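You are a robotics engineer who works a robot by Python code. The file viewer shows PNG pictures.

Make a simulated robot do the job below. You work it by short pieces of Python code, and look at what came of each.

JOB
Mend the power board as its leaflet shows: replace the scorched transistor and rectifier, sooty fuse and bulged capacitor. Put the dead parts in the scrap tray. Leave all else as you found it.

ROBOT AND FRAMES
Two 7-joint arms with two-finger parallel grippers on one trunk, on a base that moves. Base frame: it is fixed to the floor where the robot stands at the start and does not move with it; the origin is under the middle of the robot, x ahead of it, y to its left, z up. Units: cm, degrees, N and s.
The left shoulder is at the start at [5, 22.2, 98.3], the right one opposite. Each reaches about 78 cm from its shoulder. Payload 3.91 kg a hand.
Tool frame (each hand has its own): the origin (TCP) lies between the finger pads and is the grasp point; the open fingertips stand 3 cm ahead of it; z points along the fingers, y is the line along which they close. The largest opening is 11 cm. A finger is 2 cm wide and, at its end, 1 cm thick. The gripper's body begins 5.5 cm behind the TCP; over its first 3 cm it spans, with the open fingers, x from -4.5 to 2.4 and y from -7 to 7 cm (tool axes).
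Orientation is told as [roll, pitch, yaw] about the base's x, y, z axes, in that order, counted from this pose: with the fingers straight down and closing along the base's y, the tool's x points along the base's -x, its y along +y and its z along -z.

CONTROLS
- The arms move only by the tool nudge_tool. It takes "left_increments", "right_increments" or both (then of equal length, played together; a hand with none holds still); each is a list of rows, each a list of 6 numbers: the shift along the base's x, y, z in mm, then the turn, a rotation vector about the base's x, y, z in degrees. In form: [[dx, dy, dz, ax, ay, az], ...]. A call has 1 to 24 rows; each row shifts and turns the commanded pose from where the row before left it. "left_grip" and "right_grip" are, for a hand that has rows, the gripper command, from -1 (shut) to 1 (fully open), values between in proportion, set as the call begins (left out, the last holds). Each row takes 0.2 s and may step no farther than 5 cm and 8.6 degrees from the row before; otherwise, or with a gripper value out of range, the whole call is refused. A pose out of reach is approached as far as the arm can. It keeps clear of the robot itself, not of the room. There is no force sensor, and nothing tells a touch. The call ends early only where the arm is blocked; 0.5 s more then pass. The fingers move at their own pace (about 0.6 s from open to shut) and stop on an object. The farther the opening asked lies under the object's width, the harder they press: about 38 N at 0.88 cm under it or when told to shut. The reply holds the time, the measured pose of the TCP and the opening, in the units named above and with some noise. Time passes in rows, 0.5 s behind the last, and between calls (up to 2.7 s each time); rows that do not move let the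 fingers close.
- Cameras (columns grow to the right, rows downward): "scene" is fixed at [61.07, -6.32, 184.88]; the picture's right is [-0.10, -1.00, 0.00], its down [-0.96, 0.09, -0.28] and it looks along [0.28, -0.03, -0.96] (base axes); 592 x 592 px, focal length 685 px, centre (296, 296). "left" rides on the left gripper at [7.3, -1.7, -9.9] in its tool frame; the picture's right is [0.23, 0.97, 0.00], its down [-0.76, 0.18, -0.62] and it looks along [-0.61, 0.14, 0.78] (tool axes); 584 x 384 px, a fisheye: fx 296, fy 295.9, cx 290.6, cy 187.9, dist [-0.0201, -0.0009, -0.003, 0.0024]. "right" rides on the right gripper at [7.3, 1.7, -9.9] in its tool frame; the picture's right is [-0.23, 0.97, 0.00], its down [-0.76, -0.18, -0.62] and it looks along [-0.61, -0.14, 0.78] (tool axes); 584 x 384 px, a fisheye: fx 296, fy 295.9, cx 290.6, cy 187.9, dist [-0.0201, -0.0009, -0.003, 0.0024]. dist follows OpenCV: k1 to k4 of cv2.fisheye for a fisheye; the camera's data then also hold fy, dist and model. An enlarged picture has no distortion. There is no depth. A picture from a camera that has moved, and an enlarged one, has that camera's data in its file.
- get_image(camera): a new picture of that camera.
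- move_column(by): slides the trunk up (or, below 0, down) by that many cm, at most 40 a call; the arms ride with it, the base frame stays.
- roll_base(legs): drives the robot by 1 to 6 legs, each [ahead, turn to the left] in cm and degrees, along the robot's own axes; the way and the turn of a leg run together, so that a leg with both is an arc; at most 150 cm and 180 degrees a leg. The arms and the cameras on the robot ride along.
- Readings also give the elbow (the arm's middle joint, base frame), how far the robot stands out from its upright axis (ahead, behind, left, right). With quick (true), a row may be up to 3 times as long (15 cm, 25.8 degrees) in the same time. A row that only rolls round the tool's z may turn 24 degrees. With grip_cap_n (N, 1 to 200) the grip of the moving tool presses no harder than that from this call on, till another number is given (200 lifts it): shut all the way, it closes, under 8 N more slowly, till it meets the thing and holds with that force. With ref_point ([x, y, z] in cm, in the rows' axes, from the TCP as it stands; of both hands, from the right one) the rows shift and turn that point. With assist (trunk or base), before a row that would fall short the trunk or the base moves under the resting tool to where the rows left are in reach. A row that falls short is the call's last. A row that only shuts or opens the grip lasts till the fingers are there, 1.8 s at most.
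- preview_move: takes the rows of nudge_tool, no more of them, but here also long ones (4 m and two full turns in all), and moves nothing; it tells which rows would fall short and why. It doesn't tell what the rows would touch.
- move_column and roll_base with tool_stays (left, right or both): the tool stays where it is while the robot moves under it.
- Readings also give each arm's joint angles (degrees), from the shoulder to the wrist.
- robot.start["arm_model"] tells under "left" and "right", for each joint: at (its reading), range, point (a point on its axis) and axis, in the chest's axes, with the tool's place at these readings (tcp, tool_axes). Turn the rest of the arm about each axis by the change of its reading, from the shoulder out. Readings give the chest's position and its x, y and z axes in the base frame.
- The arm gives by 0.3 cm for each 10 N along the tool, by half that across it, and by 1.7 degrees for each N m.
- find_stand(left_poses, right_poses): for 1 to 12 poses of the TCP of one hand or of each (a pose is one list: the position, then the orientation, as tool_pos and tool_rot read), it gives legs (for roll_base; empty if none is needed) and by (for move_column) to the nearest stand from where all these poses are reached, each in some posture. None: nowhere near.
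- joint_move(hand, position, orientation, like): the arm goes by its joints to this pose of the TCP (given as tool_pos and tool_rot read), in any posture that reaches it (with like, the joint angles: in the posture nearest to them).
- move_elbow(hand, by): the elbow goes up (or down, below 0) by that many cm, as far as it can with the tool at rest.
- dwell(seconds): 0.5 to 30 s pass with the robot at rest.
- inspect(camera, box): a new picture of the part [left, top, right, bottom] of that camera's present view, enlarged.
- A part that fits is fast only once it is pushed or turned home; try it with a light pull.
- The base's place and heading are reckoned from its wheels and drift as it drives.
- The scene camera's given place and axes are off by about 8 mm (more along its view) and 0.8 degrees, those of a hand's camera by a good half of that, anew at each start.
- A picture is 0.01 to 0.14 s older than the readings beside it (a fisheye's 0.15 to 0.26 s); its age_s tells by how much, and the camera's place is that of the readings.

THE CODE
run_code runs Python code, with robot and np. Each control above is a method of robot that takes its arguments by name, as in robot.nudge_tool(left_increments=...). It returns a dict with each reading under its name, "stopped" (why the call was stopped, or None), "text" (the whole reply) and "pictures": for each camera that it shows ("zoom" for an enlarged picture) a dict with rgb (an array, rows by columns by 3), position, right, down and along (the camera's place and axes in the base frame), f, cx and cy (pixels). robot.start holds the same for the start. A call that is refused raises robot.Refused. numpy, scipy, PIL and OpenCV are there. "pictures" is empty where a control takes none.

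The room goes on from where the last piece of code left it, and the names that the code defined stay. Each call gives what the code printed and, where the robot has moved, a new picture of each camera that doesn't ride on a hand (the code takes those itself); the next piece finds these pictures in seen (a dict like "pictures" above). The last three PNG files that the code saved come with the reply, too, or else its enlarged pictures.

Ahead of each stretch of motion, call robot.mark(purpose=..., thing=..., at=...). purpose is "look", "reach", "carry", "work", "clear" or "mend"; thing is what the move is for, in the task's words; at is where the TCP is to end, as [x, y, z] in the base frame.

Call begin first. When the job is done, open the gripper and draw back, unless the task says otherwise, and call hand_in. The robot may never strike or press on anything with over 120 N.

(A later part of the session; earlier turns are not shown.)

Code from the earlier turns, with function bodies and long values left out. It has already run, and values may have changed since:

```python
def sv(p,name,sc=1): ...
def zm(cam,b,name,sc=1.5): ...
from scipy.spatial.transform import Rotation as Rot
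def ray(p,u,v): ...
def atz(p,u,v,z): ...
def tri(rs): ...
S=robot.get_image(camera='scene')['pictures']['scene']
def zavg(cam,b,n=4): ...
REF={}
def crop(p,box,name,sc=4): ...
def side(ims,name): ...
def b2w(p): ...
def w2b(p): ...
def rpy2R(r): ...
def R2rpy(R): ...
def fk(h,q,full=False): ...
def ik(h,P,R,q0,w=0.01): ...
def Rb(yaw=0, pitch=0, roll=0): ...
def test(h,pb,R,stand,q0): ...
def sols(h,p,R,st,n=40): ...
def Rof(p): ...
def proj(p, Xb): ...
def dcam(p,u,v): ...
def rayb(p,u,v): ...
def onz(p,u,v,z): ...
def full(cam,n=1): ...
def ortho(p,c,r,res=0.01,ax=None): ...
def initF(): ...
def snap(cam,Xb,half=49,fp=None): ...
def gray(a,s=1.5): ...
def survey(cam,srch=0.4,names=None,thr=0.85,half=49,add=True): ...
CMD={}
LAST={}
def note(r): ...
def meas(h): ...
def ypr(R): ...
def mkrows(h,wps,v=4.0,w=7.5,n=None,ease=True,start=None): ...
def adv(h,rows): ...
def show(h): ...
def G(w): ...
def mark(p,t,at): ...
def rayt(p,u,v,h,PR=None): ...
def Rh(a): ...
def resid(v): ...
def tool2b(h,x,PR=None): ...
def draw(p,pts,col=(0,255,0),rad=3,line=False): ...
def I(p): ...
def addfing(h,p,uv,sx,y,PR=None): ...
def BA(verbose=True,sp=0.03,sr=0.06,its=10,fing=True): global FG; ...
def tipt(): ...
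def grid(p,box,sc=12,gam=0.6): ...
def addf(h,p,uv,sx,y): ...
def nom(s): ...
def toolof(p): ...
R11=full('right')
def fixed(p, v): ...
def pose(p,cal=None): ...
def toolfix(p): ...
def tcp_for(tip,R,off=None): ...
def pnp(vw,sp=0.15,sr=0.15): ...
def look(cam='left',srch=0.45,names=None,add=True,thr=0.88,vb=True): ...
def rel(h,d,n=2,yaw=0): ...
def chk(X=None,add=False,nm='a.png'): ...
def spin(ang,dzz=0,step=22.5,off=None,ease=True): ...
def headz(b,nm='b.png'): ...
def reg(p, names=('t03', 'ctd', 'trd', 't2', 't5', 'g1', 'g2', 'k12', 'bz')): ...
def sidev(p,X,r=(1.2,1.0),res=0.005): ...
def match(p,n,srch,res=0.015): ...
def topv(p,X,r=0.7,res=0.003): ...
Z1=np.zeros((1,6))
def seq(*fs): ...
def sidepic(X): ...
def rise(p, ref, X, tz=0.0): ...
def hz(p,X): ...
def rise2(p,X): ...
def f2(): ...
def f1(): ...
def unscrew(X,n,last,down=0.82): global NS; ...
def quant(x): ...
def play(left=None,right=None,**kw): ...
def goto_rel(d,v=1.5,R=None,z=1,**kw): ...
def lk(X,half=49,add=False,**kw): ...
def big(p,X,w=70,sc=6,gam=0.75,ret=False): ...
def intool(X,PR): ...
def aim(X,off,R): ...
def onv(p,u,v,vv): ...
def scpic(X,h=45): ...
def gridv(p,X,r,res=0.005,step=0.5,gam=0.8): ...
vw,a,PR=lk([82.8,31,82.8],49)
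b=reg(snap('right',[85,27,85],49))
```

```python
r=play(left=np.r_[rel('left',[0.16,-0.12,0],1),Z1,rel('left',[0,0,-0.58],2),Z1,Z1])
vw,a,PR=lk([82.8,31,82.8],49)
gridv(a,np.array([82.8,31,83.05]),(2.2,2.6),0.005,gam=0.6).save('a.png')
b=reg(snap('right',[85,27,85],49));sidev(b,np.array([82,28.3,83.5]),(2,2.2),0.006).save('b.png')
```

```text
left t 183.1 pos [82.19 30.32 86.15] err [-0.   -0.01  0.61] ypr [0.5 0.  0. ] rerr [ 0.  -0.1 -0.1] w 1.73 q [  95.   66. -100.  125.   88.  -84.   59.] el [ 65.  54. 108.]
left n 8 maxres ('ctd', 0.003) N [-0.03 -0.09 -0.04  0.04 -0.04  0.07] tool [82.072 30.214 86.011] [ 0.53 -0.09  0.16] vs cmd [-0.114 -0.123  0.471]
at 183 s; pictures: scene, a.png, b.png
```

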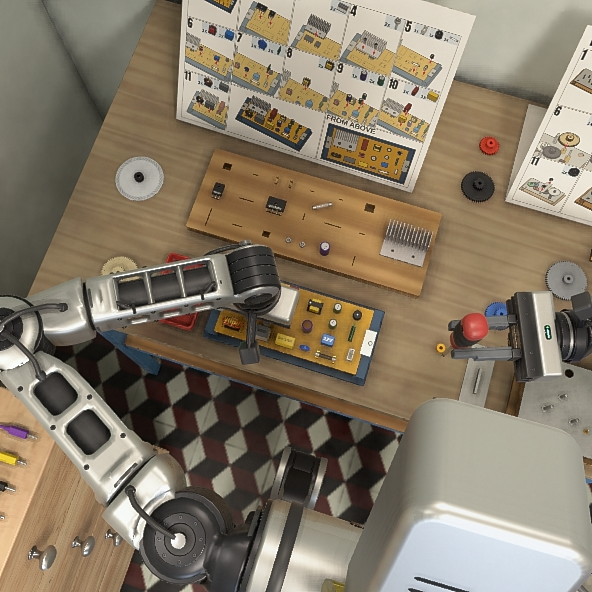

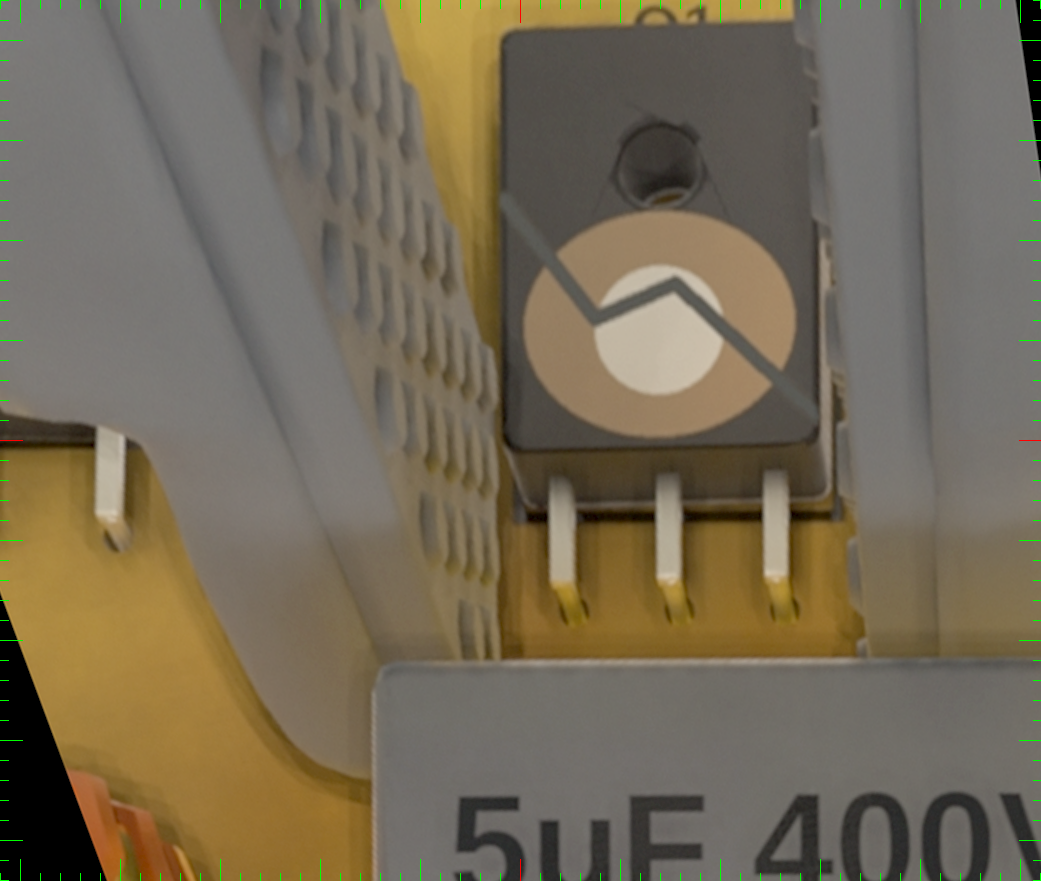

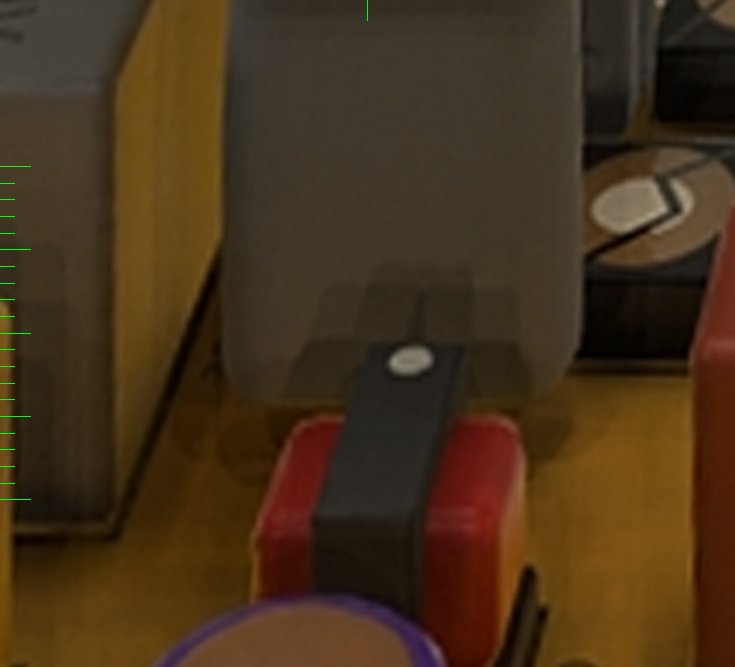

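```python
r=play(left=np.r_[rel('left',[0,0,0.5],1),rel('left',[-0.03,0.14,0],1),Z1,Z1])
vw,a,PR=lk([82.8,31,82.8],49)
gridv(a,np.array([82.8,31,83.05]),(2.2,2.6),0.005,gam=0.6).save('a.png')
```

```text
left t 184.0 pos [82.08 30.44 86.27] err [-0.08 -0.04  0.23] ypr [ 0.6  0.1 -0.1] rerr [-0.1 -0.   0. ] w 1.74 q [ 95.  66. -99. 125.  89. -85.  59.] el [ 65.  54. 108.]
left n 8 maxres ('ctd', 0.002) N [-0.02 -0.01  0.14  0.04  0.02  0.04] tool [82.066 30.331 86.169] [ 0.51  0.12 -0.01] vs cmd [-0.093 -0.147  0.129]
at 184 s; pictures: scene, a.png
```

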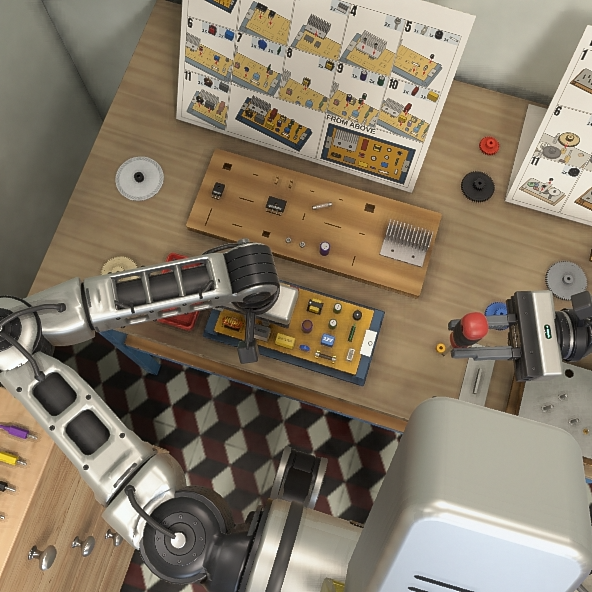

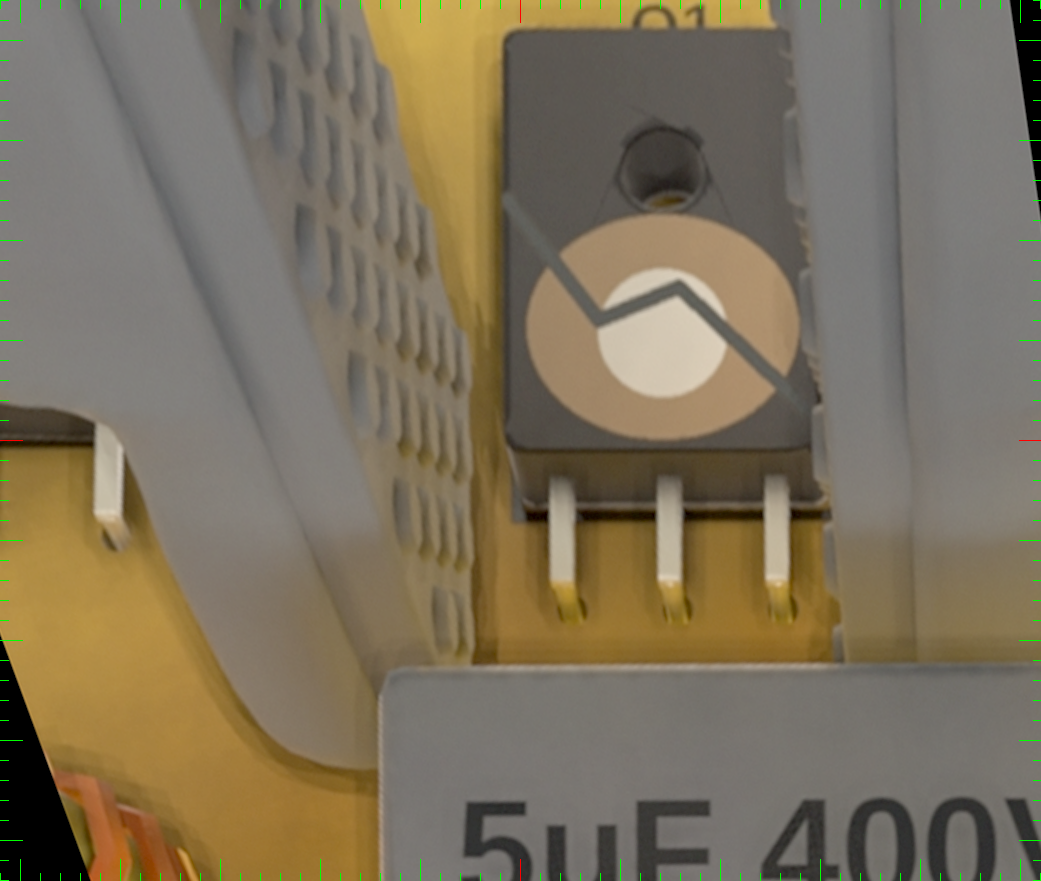

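```python
mark('reach','scorched transistor',[82.02,30.33,85.67])
r=play(left=np.r_[rel('left',[-0.05,0,-0.05],1),rel('left',[0,0,-0.45],2),Z1,Z1])
vw,a,PR=lk([82.8,31,82.8],49)
gridv(a,np.array([82.8,31,83.05]),(2.2,2.6),0.005,gam=0.6).save('a.png')
```

```text
left t 185.1 pos [82.16 30.38 85.78] err [ 0.06 -0.1   0.24] ypr [ 0.6  0.1 -0.1] rerr [-0.1 -0.   0. ] w 1.74 q [  94.   66. -100.  125.   88.  -84.   59.] el [ 65.  54. 108.]
left n 7 maxres ('trd', 0.003) N [ 0.04 -0.03 -0.01 -0.03  0.03  0.08] tool [82.072 30.382 85.627] [ 0.5   0.2  -0.06] vs cmd [-0.033 -0.095  0.087]
at 185 s; pictures: scene, a.png
```

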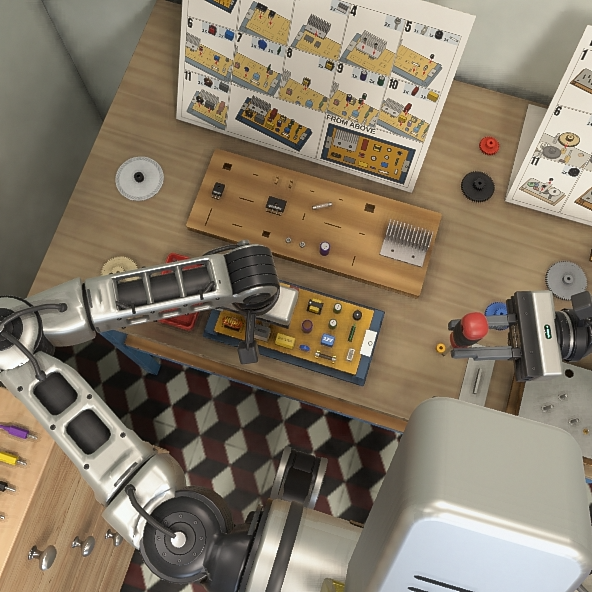

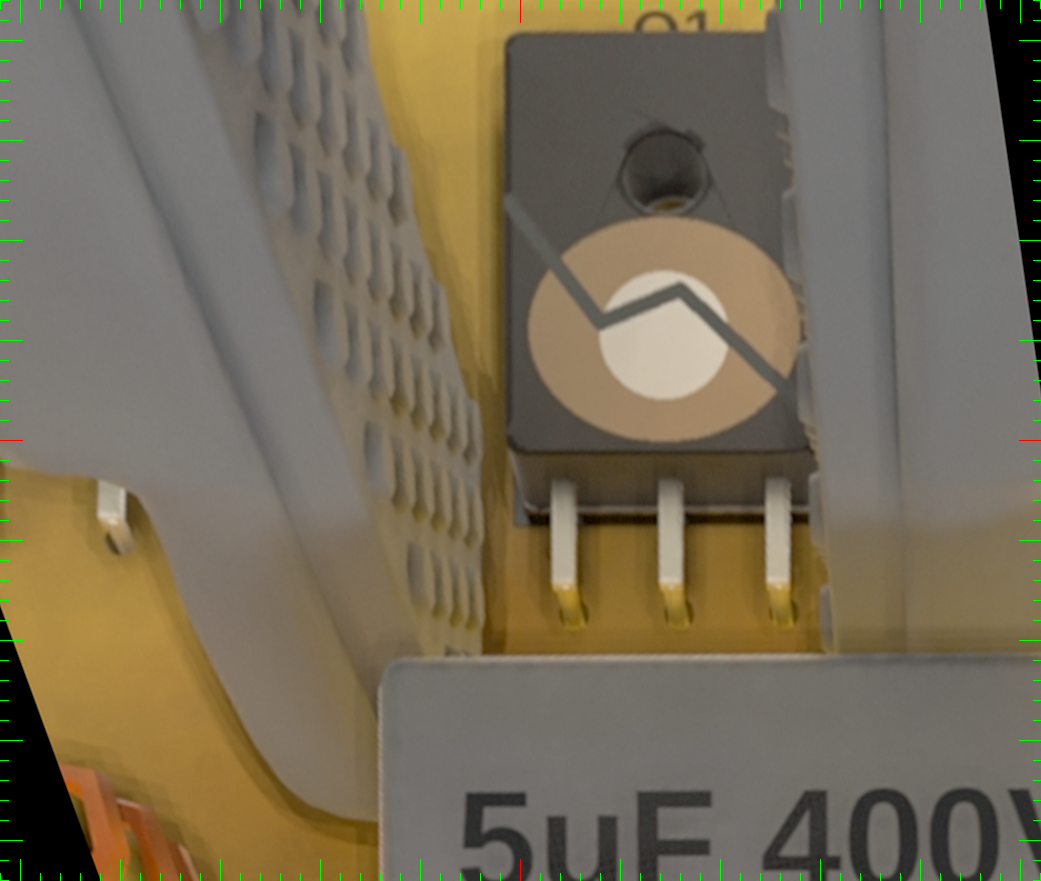

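```python
r=play(left=rel('left',[0,-0.05,0],1),lg=-1,grip_cap_n=28)
vw,a0,PR0=lk([82.8,31,82.8],49)
mark('work','scorched transistor',CMD['left'][0]+[0,0,1.5])
r=play(left=np.r_[rel('left',[0,0,1.5],5),Z1])
vw,a,PR=lk([82.8,30.5,83.8],49)
b=reg(snap('right',[85,27,85],49))
side([I(a0),I(a),I(big(b,[83,30,84],100,3))],'a.png')
```

```text
left t 186.2 pos [82.03 30.36 85.71] err [-0.08 -0.06  0.17] ypr [0.5 0.2 0.1] rerr [ 0.1  0.1 -0.1] w 1.49 q [  94.   66. -100.  125.   88.  -84.   59.] el [ 65.  54. 108.]
left n 7 maxres ('t2', 0.002) N [-0.06 -0.07  0.05  0.03  0.07  0.06] tool [82.018 30.269 85.625] [0.51 0.21 0.18] vs cmd [-0.088 -0.154  0.085]
left t 187.6 pos [82.25 30.36 87.27] err [ 0.14 -0.06  0.23] ypr [ 0.5  0.2 -0. ] rerr [ 0.   0.1 -0.1] w 1.49 q [ 96.  66. -98. 125.  90. -86.  59.] el [ 65.  54. 108.]
left n 9 maxres ('t2', 0.003) N [-0.05  0.    0.1   0.    0.   -0.01] tool [82.041 30.265 87.073] [0.51 0.12 0.05] vs cmd [-0.065 -0.158  0.033]
at 188 s; pictures: scene, a.png
```

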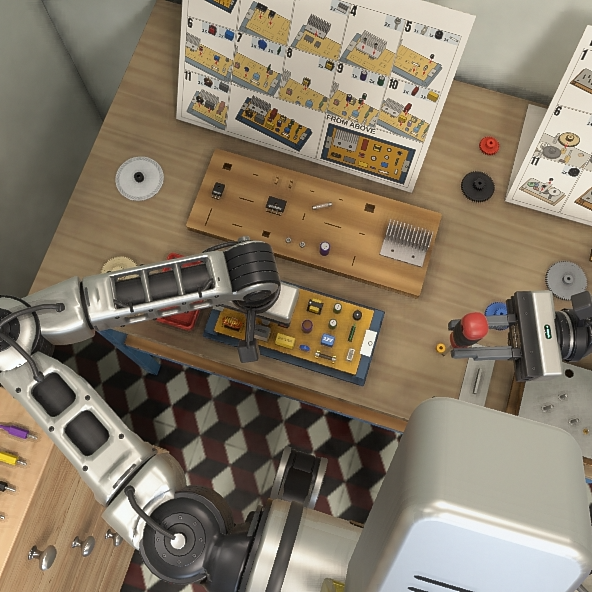

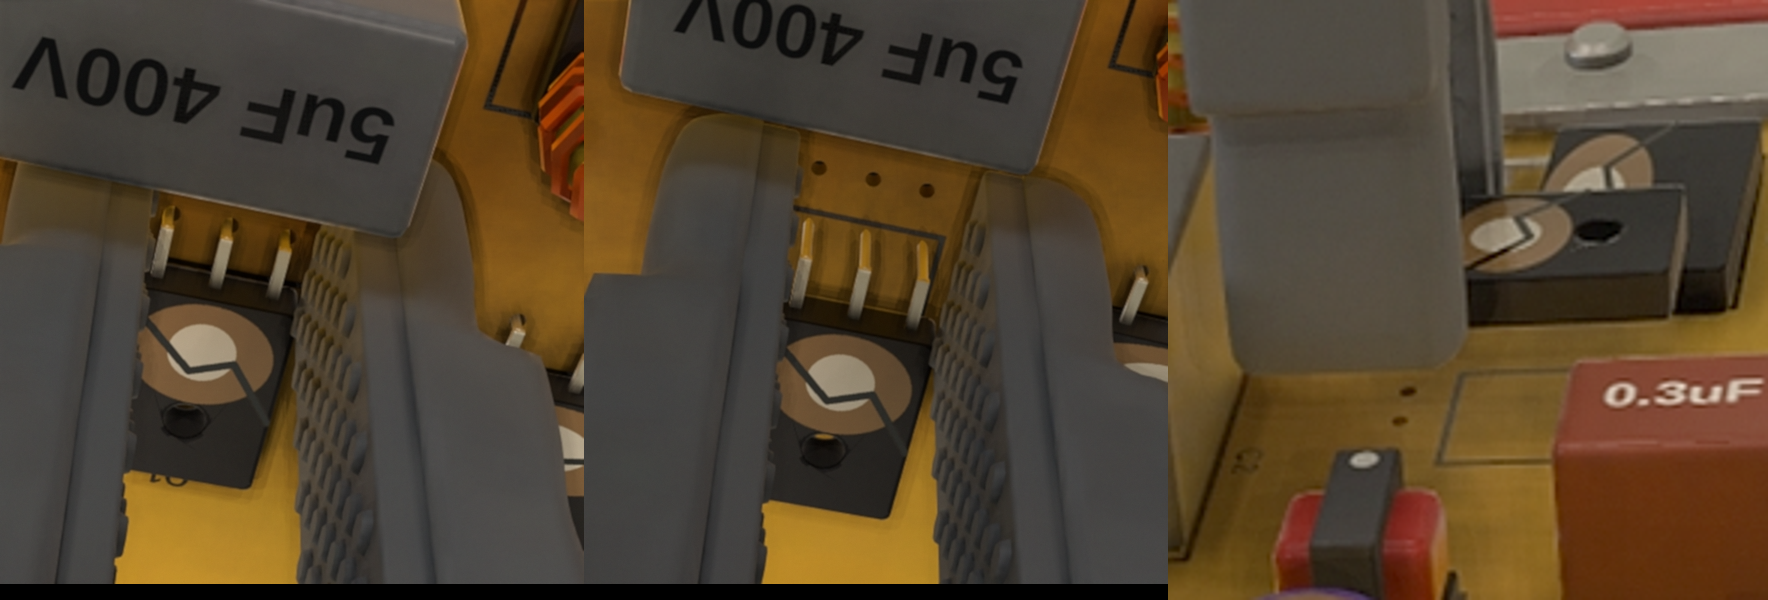

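```python
HT=np.array([onz(a,u-584,v,82.55) for u,v in [(819,168),(873,179),(927,190)]]);print(HT)
for u,v in [(808,217),(865,229),(923,240)]:
    o,d=rayt(a,u-584,v,'left',PR);print([ (o+d*(z-o[2])/d[2]).round(3) for z in (3.4,3.5,3.6)])
print([intool(x,PR0).round(3) for x in HT])
Ta2=a;Tb2=b
print(tri([rayb(a,927-584,190),rayb(big(b,[83,30,84],100,3),1408-1168,391)]),tri([rayb(a,873-584,179),rayb(big(b,[83,30,84],100,3),1399-1168,421)]))
gridv(REF['tray'],np.array([83,43.5,82.2]),(7,5.5),0.02).save('a.png')
I(draw(b,[[88.6,47.2,82.2],[77.8,47.2,82.2]])).save('b.png')
```

```text
[[82.223 29.714 82.55 ]
 [82.216 30.256 82.55 ]
 [82.209 30.804 82.55 ]]
[array([-0.123, -0.629,  3.4  ]), array([-0.178, -0.623,  3.5  ]), array([-0.234, -0.616,  3.6  ])]
[array([-0.127, -0.087,  3.4  ]), array([-0.182, -0.077,  3.5  ]), array([-0.238, -0.067,  3.6  ])]
[array([-0.119,  0.466,  3.4  ]), array([-0.174,  0.481,  3.5  ]), array([-0.229,  0.495,  3.6  ])]
[array([-0.211, -0.566,  3.072]), array([-0.209, -0.024,  3.074]), array([-0.207,  0.524,  3.076])]
(array([82.211, 30.806, 82.56 ]), [0.006633629233660431, 0.0066336292336437045]) (array([82.212, 30.256, 82.56 ]), [0.0014245422305377527, 0.0014245422305595742])
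at 188 s; pictures: a.png, b.png
```

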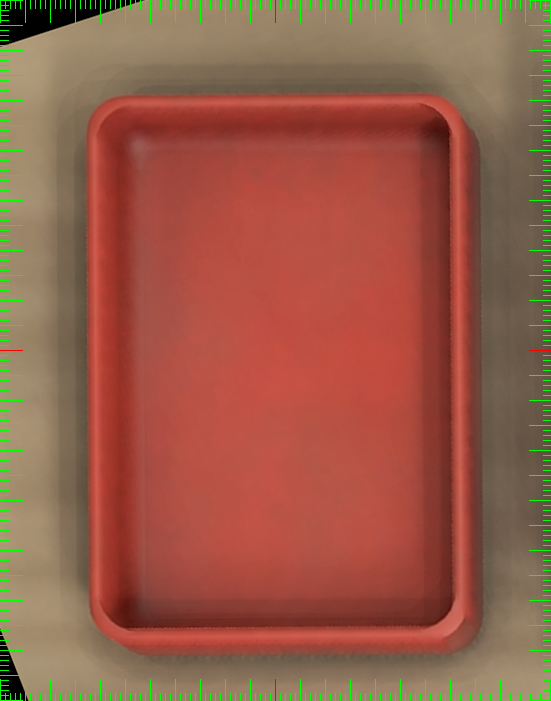

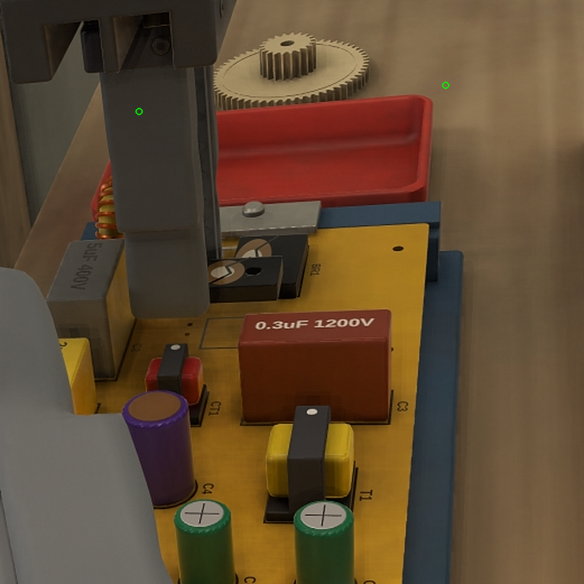

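```python
print('cab corner',tri([rayb(R11,533/1.7,29/1.7),rayb(S,0,387)]), 'front corner',tri([rayb(R11,443/1.7,83/1.7),rayb(S,72,409)]))
print('tray rim',tri([rayb(Tb2,428,98),(lambda X:(rayb(REF['tray'],*proj(REF['tray'],X)[0])))(np.array([87.95,47.1,82.2]))]))
HT[:,2]=82.555
P0=CMD['left'][0];T=np.array([84.0,44.0,84.25])-[-0.2,-0.15,0.15]
lr=mkrows('left',[(P0+[0.3,0.2,2.6],None),((83.6,38,90),None),(T+[0,-0.3,2.5],None),(T,None)],v=2.8)
print(robot.preview_move(left_increments=lr.tolist())['text'])
Rc=Rot.from_euler('z',-22.4,degrees=True).as_matrix()
print(test('left',T,Rb(0),w2b(LAST['chest position']),LAST['left_joint angles']))
```

```text
cab corner (array([64.719, 58.861, 97.439]), [4.95860780025436, 4.9586078002543195]) front corner (array([60.268, 48.163, 94.723]), [0.016787659484102834, 0.016787659484107667])
tray rim (array([88.046, 47.211, 81.791]), [0.017615871648572083, 0.0176158716486])
every row is in reach
(array([  92.778,   80.519, -100.902,  109.936,   87.623,  -82.174,   28.952]), np.float64(0.012521544756225942), array([ 58.279,  56.188, 107.102]))
at 188 s; pictures: scene
```

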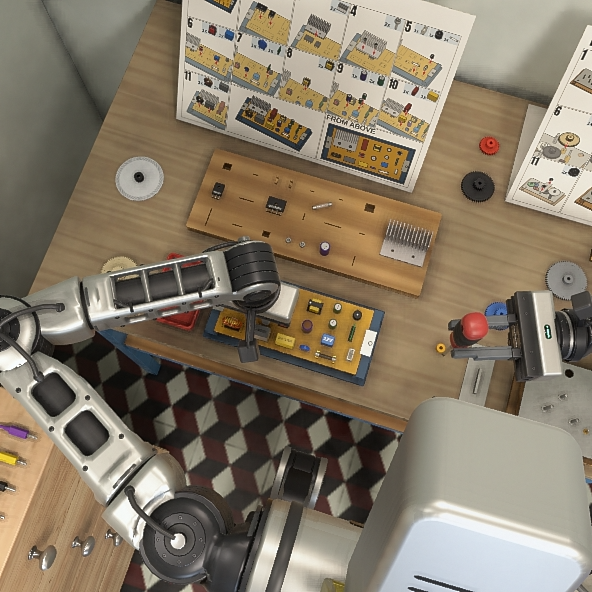

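```python
mark('carry','scorched transistor',[84,44,84.25])
lr=mkrows('left',[(P0+[0.3,0.2,2.6],None),((83.6,38,90),None),(T+[0,0,2.5],None)],v=2.8)
r=play(left=lr)
p=robot.inspect(camera='right',box=[60,0,260,140])['pictures']['zoom'];sv(p,'a.png',1.3)
sv(full('left'),'b.png',1.5)
```

```text
left t 189.7 pos [84.19 44.02 86.67] err [-0.   -0.14  0.07] ypr [ 0.5  0.2 -0. ] rerr [ 0.   0.1 -0.1] w 1.49 q [ 95.  81. -96. 111.  90. -89.  30.] el [ 58.  56. 106.]
at 190 s; pictures: scene, a.png, b.png
```

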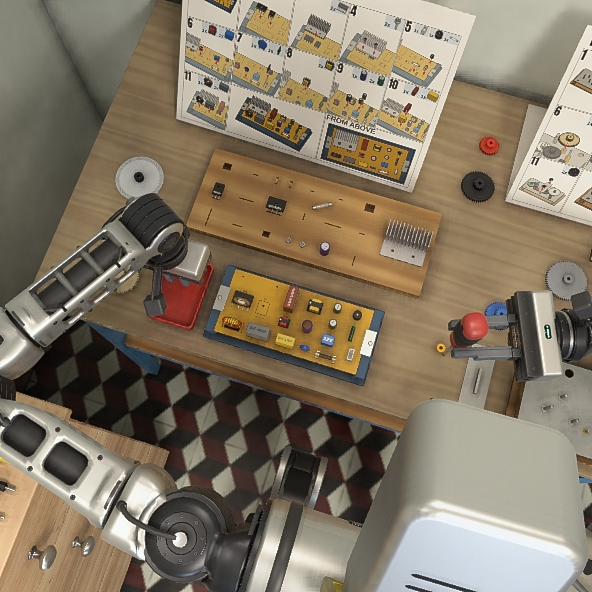

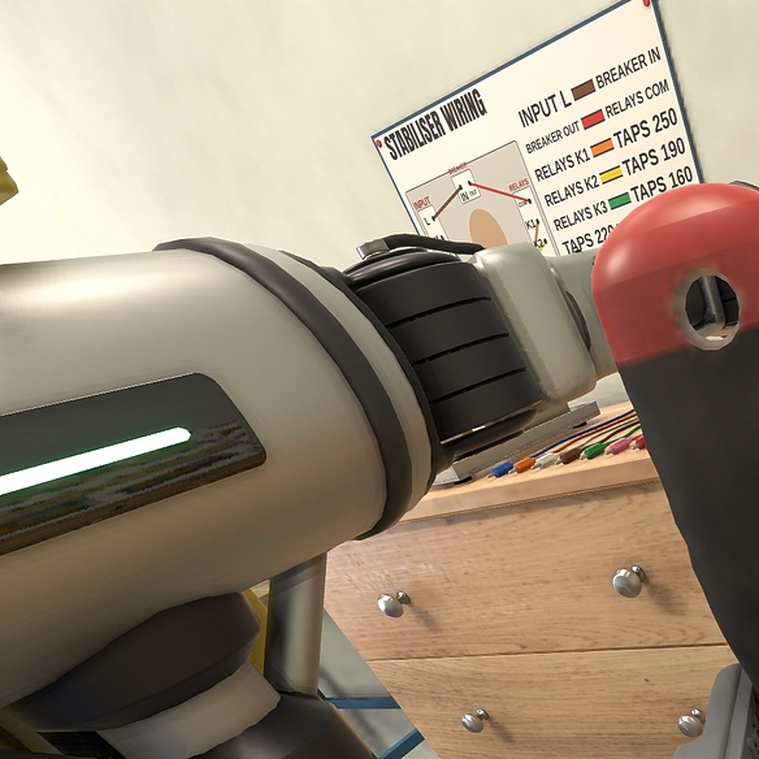

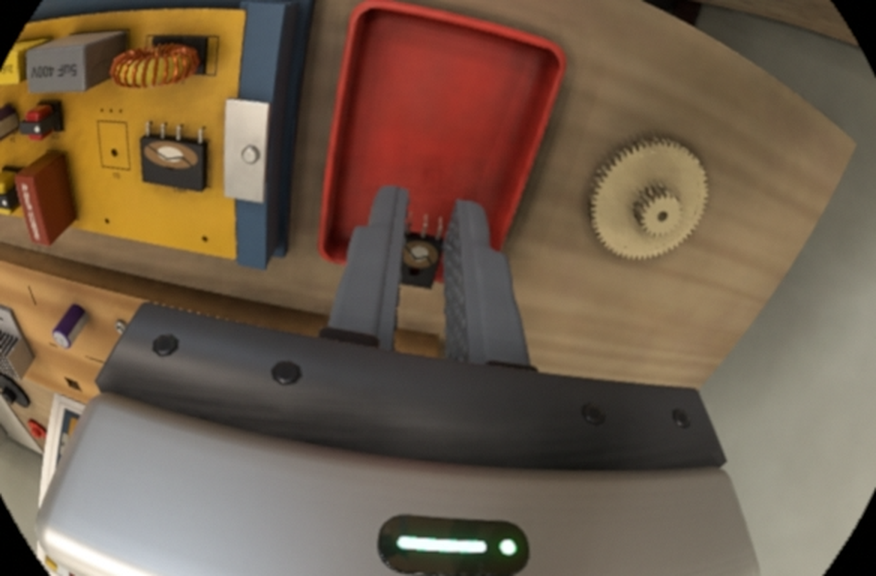

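```python
REF['bl2']=zavg('scene',[200,255,298,353],3);REF['bl2']['cam']='scene'
vw=look(add=True);Lz=fixed(snap('left',[85,32,82.55],70),vw)
r=robot.move_elbow(hand='left',by=5);note(r);show('left')
r=play(left=mkrows('left',[(T,None)],v=1.5))
mark('clear','scorched transistor',T+[0,0,4])
r=play(left=Z1,lg=G(2.4),quiet=True)
a0=full('left')
mark('reach','scorched rectifier',[83.9,33.62,85.8])
T2=np.array([83.85,33.63,86.9])-[-0.15,0.0,0.13];P0=CMD['left'][0]
lr=mkrows('left',[(P0+[0,-0.2,3.3],None),((84,38,89.5),None),(T2+[0,0.3,1.2],None),(T2,Rb(-0.6))],v=2.6)
r=play(left=lr[:2],quiet=True)
r=play(left=np.r_[lr[2:],Z1,Z1],lg=G(3.7))
vw,a,PR=lk([84,33.6,83],60,add=True)
gridv(a,np.array([84,33.6,83.05]),(2.3,3.6),0.005,gam=0.6).save('a.png')
sv(a0,'b.png',1.3)
```

```text
left n 6 maxres ('rj', 0.004) N [-0.01 -0.06 -0.07  0.04  0.    0.08] tool [84.109 43.887 86.645] [ 0.46  0.24 -0.02] vs cmd [-0.089 -0.265  0.045]
left t 191.3 pos [84.22 43.98 86.69] err [ 0.02 -0.17  0.09] ypr [ 0.5  0.2 -0. ] rerr [ 0.   0.1 -0.1] w 1.49 q [ 138.   75. -146.  111.   97.  -78.   29.] el [ 58.  56. 111.]
left t 192.4 pos [84.1  44.   84.32] err [-0.09 -0.15  0.22] ypr [ 0.5  0.2 -0.1] rerr [-0.1  0.1 -0.1] w 1.49 q [ 132.   76. -144.  110.   95.  -75.   29.] el [ 59.  56. 111.]
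left t 195.3 pos [83.89 33.35 86.98] err [-0.11 -0.28  0.21] ypr [-0.7  0.1 -0.1] rerr [-0.1  0.1 -0.1] w 3.68 q [ 117.   66. -122.  120.   96.  -79.   49.] el [ 64.  54. 111.]
left n 8 maxres ('k12', 0.006) N [-0.17  0.    0.01  0.04  0.14  0.24] tool [83.838 33.265 86.753] [-0.8   0.18  0.08] vs cmd [-0.157 -0.361 -0.017]
at 195 s; pictures: scene, a.png, b.png
```

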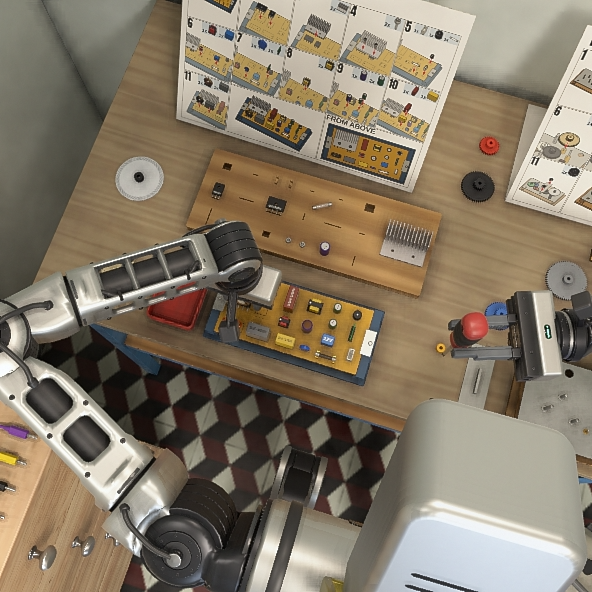

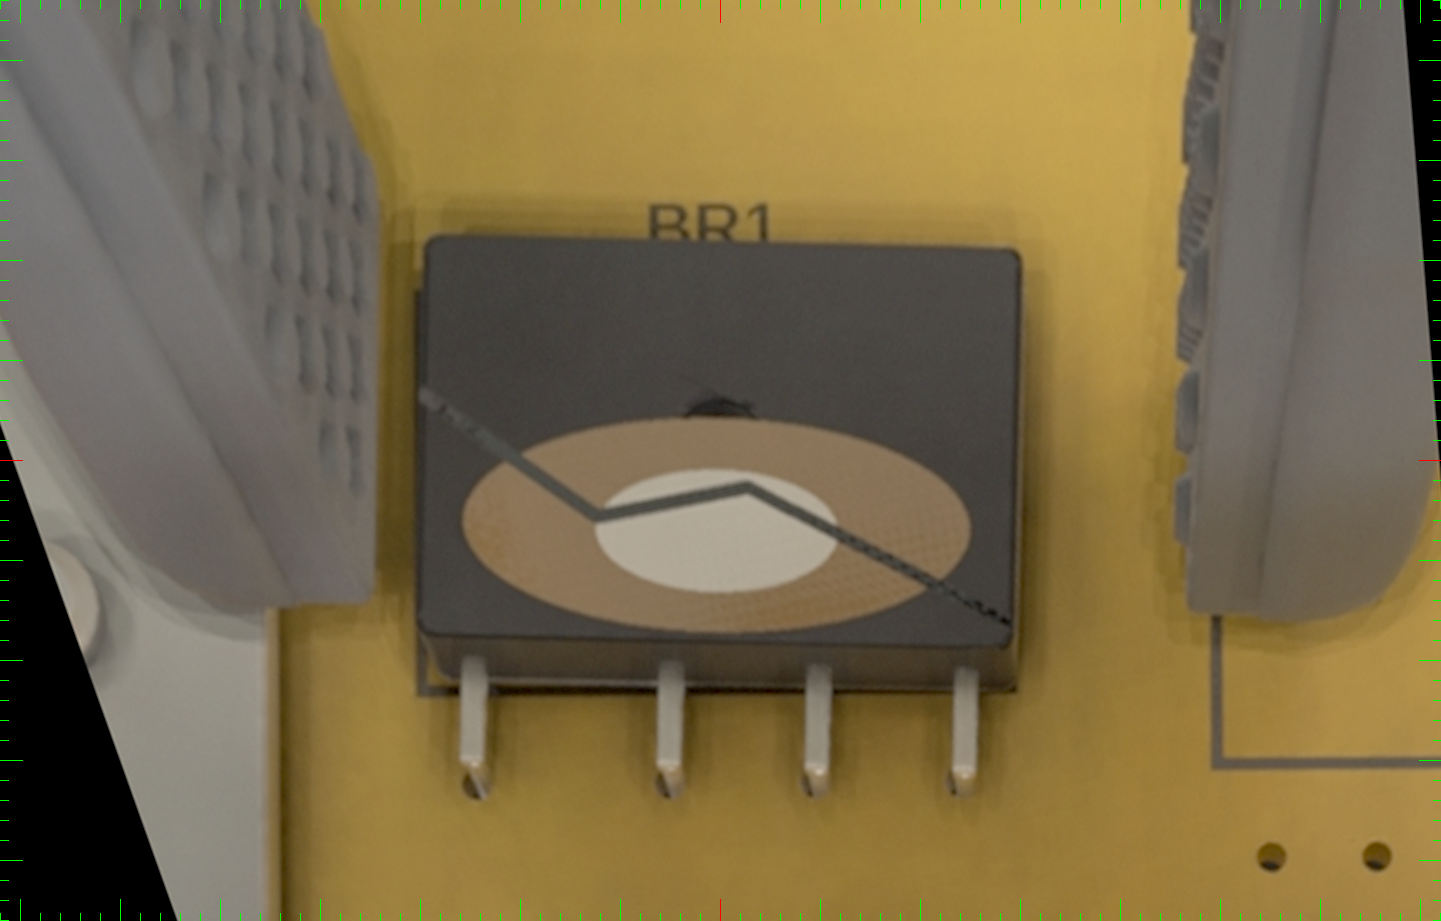

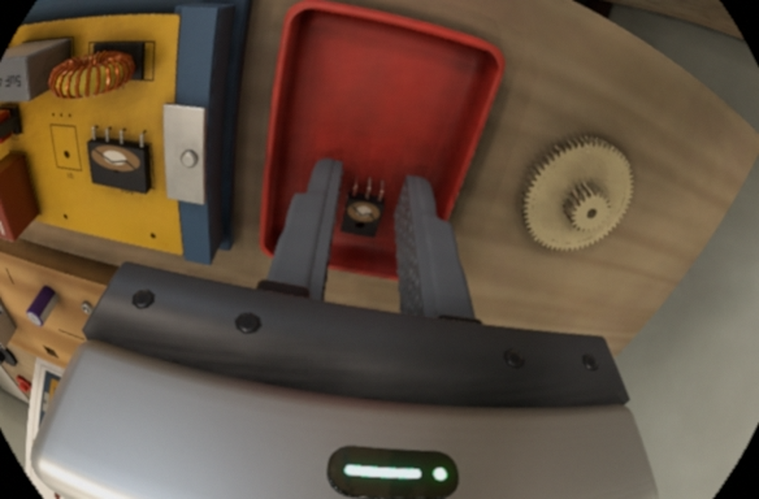

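```python
r=goto_rel([0.1,0.37,-0.5],z=2)
vw,a,PR=lk([84,33.6,83],60)
d=np.array([83.95,33.65,85.82])-PR[0];print(d)
if abs(d[1])<0.2:
    r=goto_rel([0,d[1]*.8,d[2]],z=2)
    vw,a,PR=lk([84,33.6,83],60)
gridv(a,np.array([84,33.6,83.05]),(2.3,3.6),0.007,gam=0.6).save('a.png')
```

```text
left t 196.0 pos [83.97 33.76 86.48] err [-0.13 -0.23  0.21] ypr [-0.7  0.1 -0.2] rerr [-0.2  0.1 -0.1] w 3.68 q [ 116.   67. -122.  120.   95.  -78.   48.] el [ 64.  54. 111.]
left n 8 maxres ('t2', 0.003) N [ 0.03 -0.02  0.09 -0.02 -0.01  0.02] tool [83.947 33.812 86.384] [-0.81  0.07 -0.13] vs cmd [-0.152 -0.184  0.114]
[ 0.003 -0.162 -0.564]
left t 196.7 pos [83.97 33.73 85.9 ] err [-0.12 -0.13  0.19] ypr [-0.7  0.1 -0.2] rerr [-0.2  0.1 -0.1] w 3.68 q [ 115.   66. -122.  120.   95.  -78.   48.] el [ 64.  54. 111.]
left n 8 maxres ('k12', 0.005) N [ 0.03 -0.   -0.02  0.04  0.07  0.11] tool [83.973 33.74  85.88 ] [-0.81  0.12 -0.09] vs cmd [-0.126 -0.126  0.17 ]
at 197 s; pictures: scene, a.png
```

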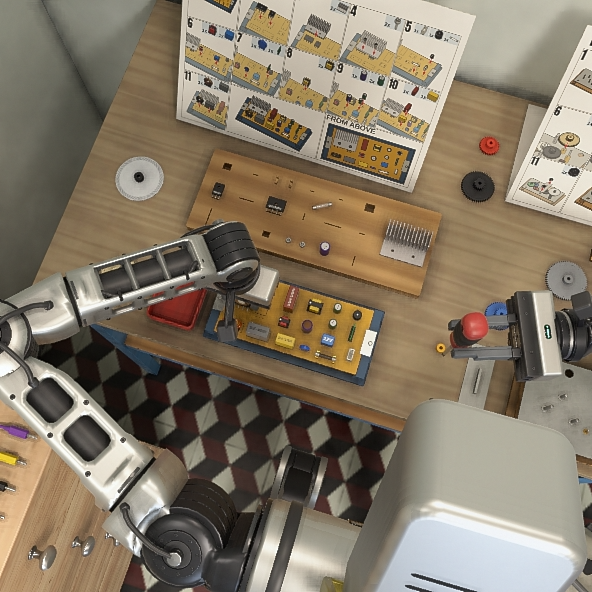

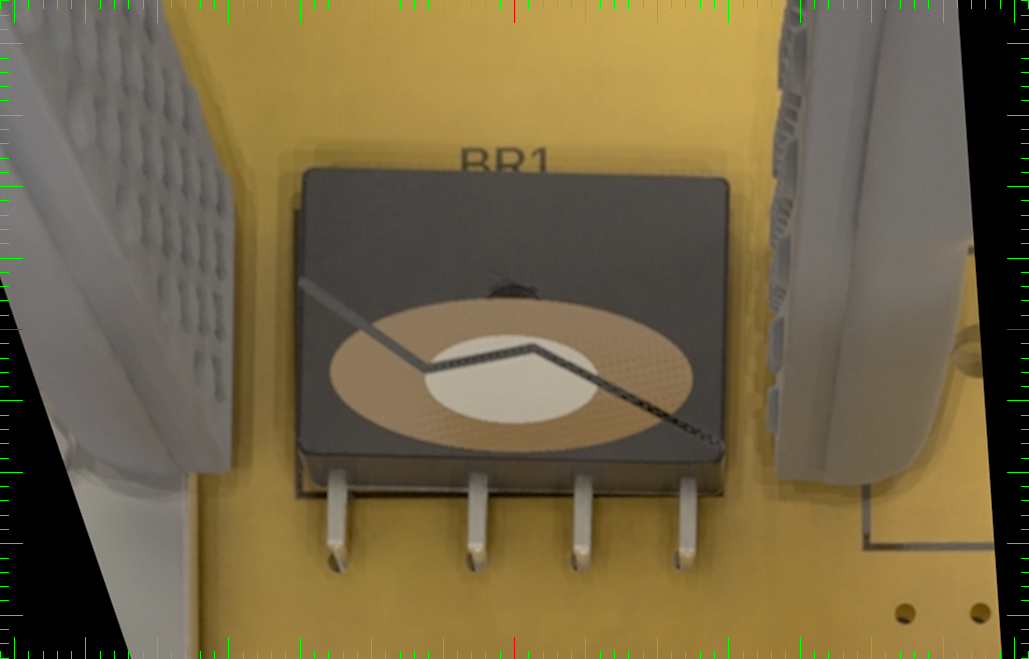

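```python
r=play(left=rel('left',[0,-0.07,-0.07],1),lg=-1,grip_cap_n=28)
vw,a0,PR0=lk([84,33.6,83],60)
mark('work','scorched rectifier',CMD['left'][0]+[0,0,1.6])
r=play(left=np.r_[rel('left',[0,0,1.6],5),Z1])
vw,a,PR=lk([83.5,33.6,83.5],60,add=True)
b=reg(snap('right',[85,27,85],49));bb=big(b,[83.5,33,83.5],100,3)
Ra=a;Rb0=bb;RPR0=PR0;RPR=PR
side([I(a0),I(a),I(bb)],'a.png')
```

```text
left t 197.8 pos [84.08 33.61 85.91] err [-0.01 -0.19  0.27] ypr [-0.9  0.1  0.2] rerr [ 0.2  0.1 -0.3] w 2.87 q [ 115.   66. -122.  120.   95.  -78.   49.] el [ 65.  54. 111.]
left n 8 maxres ('k12', 0.003) N [ 0.06  0.13  0.01 -0.02  0.01  0.15] tool [83.905 33.65  85.861] [-0.78  0.14  0.28] vs cmd [-0.19  -0.148  0.221]
left t 199.2 pos [84.03 33.63 87.3 ] err [-0.06 -0.17  0.06] ypr [-0.7  0.1  0. ] rerr [ 0.   0.1 -0.1] w 2.87 q [ 117.   66. -120.  120.   96.  -80.   49.] el [ 64.  54. 111.]
left n 8 maxres ('g2', 0.003) N [-0.01 -0.02  0.01  0.01 -0.02  0.19] tool [83.999 33.599 87.255] [-0.77  0.07  0.08] vs cmd [-0.097 -0.2    0.015]
at 199 s; pictures: scene, a.png
```

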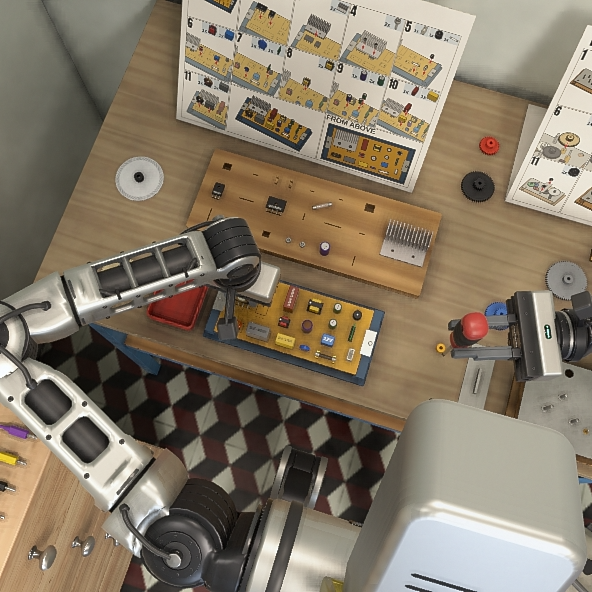

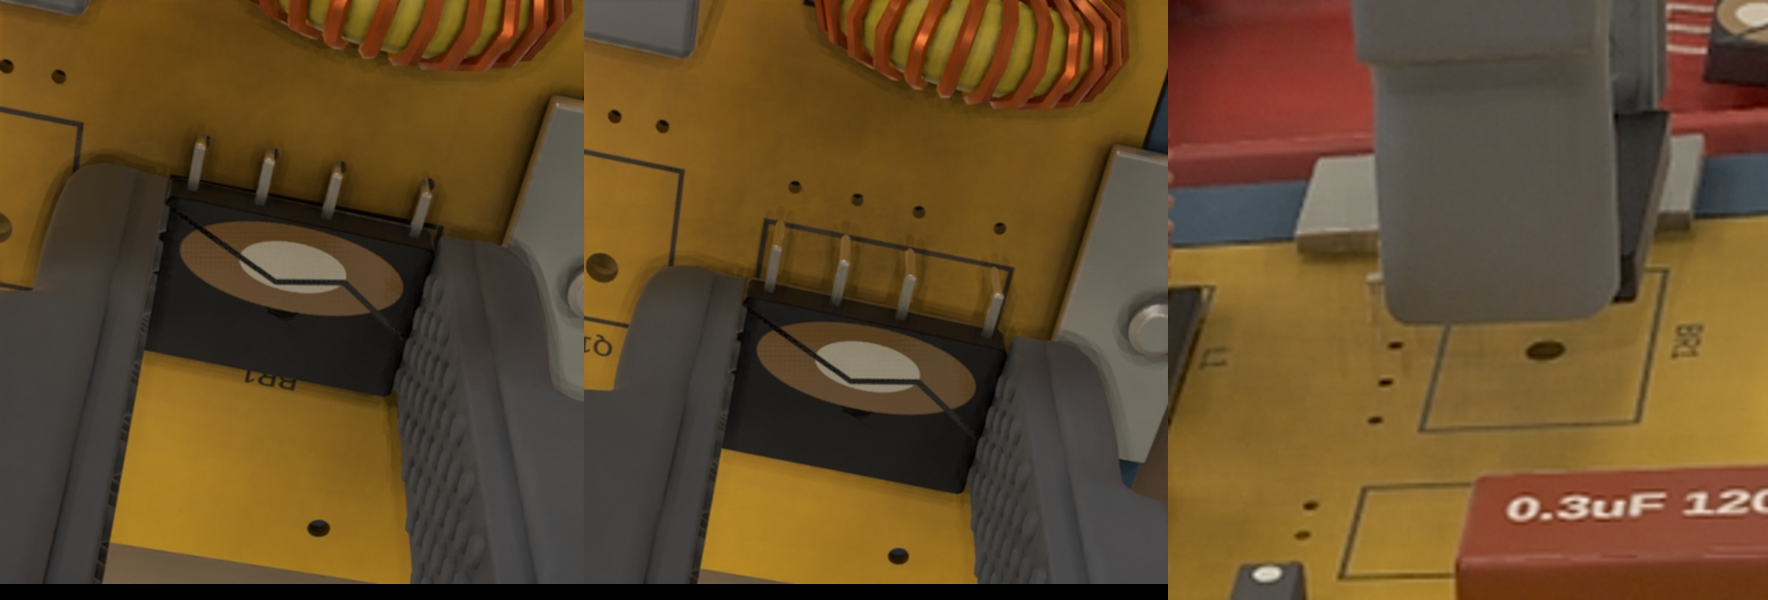

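```python
HR4=np.array([onz(a,u-584,v,82.555) for u,v in [(795,187),(857,200),(919,212),(1000,228.5)]]);print(HR4)
print('T holes here',[onz(a,u-584,v,82.555) for u,v in [(614.5,116.5),(662.5,126)]],'peg hole',onz(a,898.5-584,556,82.555),'thread T',onz(a,602-584,268,82.555))
mark('carry','scorched rectifier',[81.0,43.6,84.55])
P0=CMD['left'][0];T=np.array([81.0,43.6,84.5])-[-0.1,-0.15,0.2]
lr=mkrows('left',[(P0+[0,0.3,2.3],None),((82.3,40,89.7),None),(T+[0,-0.2,2.5],None),(T,Rb(0))],v=2.6)
r=play(left=lr)
mark('clear','scorched rectifier',T+[0,0,4])
r=play(left=Z1,lg=G(3.6),quiet=True)
a0=full('left');sv(a0,'b.png',1.3)
BA(sp=0.07,sr=0.07)
sc=zavg('scene',[225,160,323,258],3);sc['cam']='scene';REF['rack2']=sc
side([gridv(sc,np.array([101,33.85,82.22]),(1.8,2),0.005),gridv(REF['rl'],np.array([100.6,43.65,82.22]),(1.8,1.5),0.005)],'a.png')
```

```text
[[82.605 32.418 82.555]
 [82.607 33.166 82.555]
 [82.596 33.921 82.555]
 [82.592 34.924 82.555]]
T holes here [array([82.22 , 30.259, 82.555]), array([82.213, 30.807, 82.555])] peg hole [87.696 34.804 82.555] thread T [84.125 30.275 82.555]
left t 201.3 pos [81.1  43.65 84.42] err [ 0.   -0.1   0.12] ypr [-0.3  0.1  0. ] rerr [ 0.   0.1 -0.3] w 2.87 q [ 116.   86. -122.  118.   89.  -83.   31.] el [ 56.  57. 107.]
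scene [ 0.252 -0.66   0.004 -0.467  0.374 -0.57 ] +- [0.09 0.09 0.11 0.05 0.05 0.05]
left [ 0.233  0.227 -0.678  0.448 -0.003  0.111] +- [0.01 0.03 0.04 0.04 0.04 0.04]
right [-0.081 -0.097 -0.443 -0.01   0.39   0.174] +- [0.02 0.03 0.04 0.06 0.05 0.05]
FG [0.962 0.106 3.014] rms [0.004 0.007 0.009 0.009 0.006 0.015 0.003 0.005 0.008 0.004 0.002 0.003 0.003 0.003 0.002 0.002 0.006 0.003] rmsN [0.077 0.061 0.086 0.052 0.037 0.071] rack [95.83  30.061 81.722] +- [0.026 0.022 0.049]
at 202 s; pictures: scene, b.png, a.png
```

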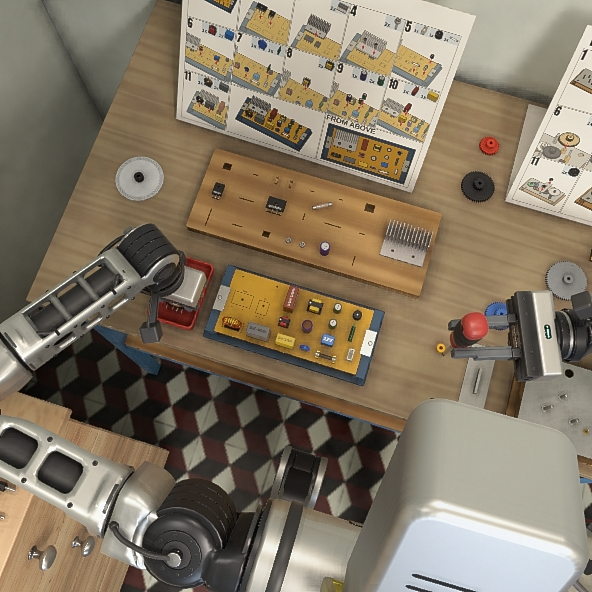

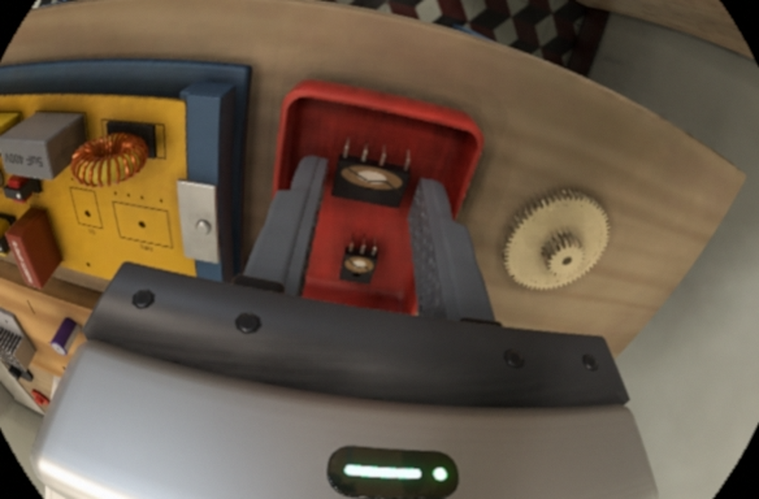

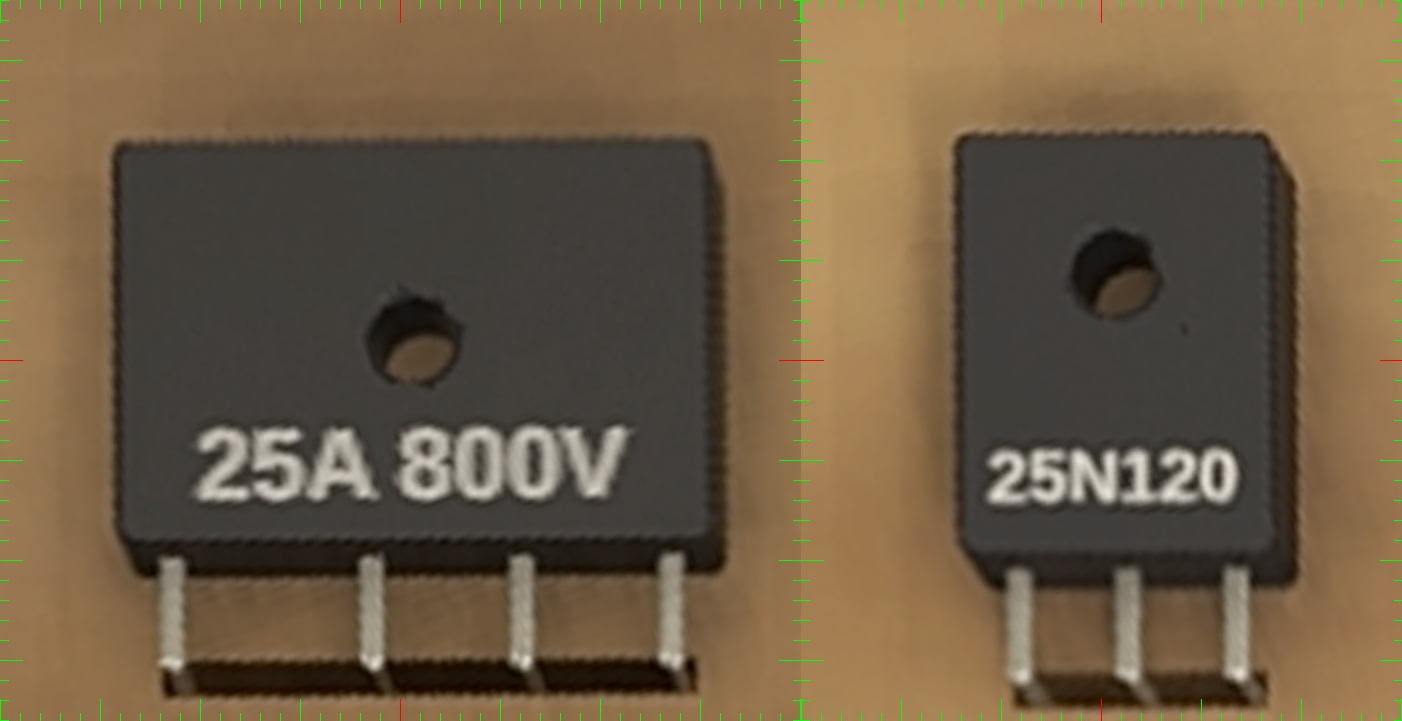

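```python
mark('reach','new rectifier',[100.95,33.82,85.05])
P0=CMD['left'][0];T=np.array([100.95,33.82,85.9])-[-0.15,-0.12,0.15]
lr=mkrows('left',[(P0+[0.2,0,3.2],None),((91,38.5,90),None),(T+[-0.8,0.4,2],None),(T,Rb(0.6))],v=3.0)
r=play(left=np.r_[lr,Z1,Z1])
vw,a,PR=lk([101,33.8,82.2],60,add=True)
gridv(a,np.array([101,33.8,82.22]),(2.3,3.2),0.006,gam=0.6).save('a.png')
sv(snap('scene',[83,43.5,81],49),'b.png')
```

```text
left t 204.5 pos [101.16  33.74  85.81] err [ 0.06 -0.21  0.06] ypr [ 0.2 -0.1 -0.1] rerr [-0.1 -0.1 -0.4] w 3.6 q [ 101.   40. -113.   72.  103.  -78.   28.] el [ 75.  45. 110.]
left n 11 maxres ('rb', 0.007) N [ 0.02 -0.01  0.05  0.08  0.14 -0.05] tool [101.059  33.804  85.787] [ 0.21 -0.04  0.03] vs cmd [-0.041 -0.141  0.037]
at 205 s; pictures: scene, a.png, b.png
```

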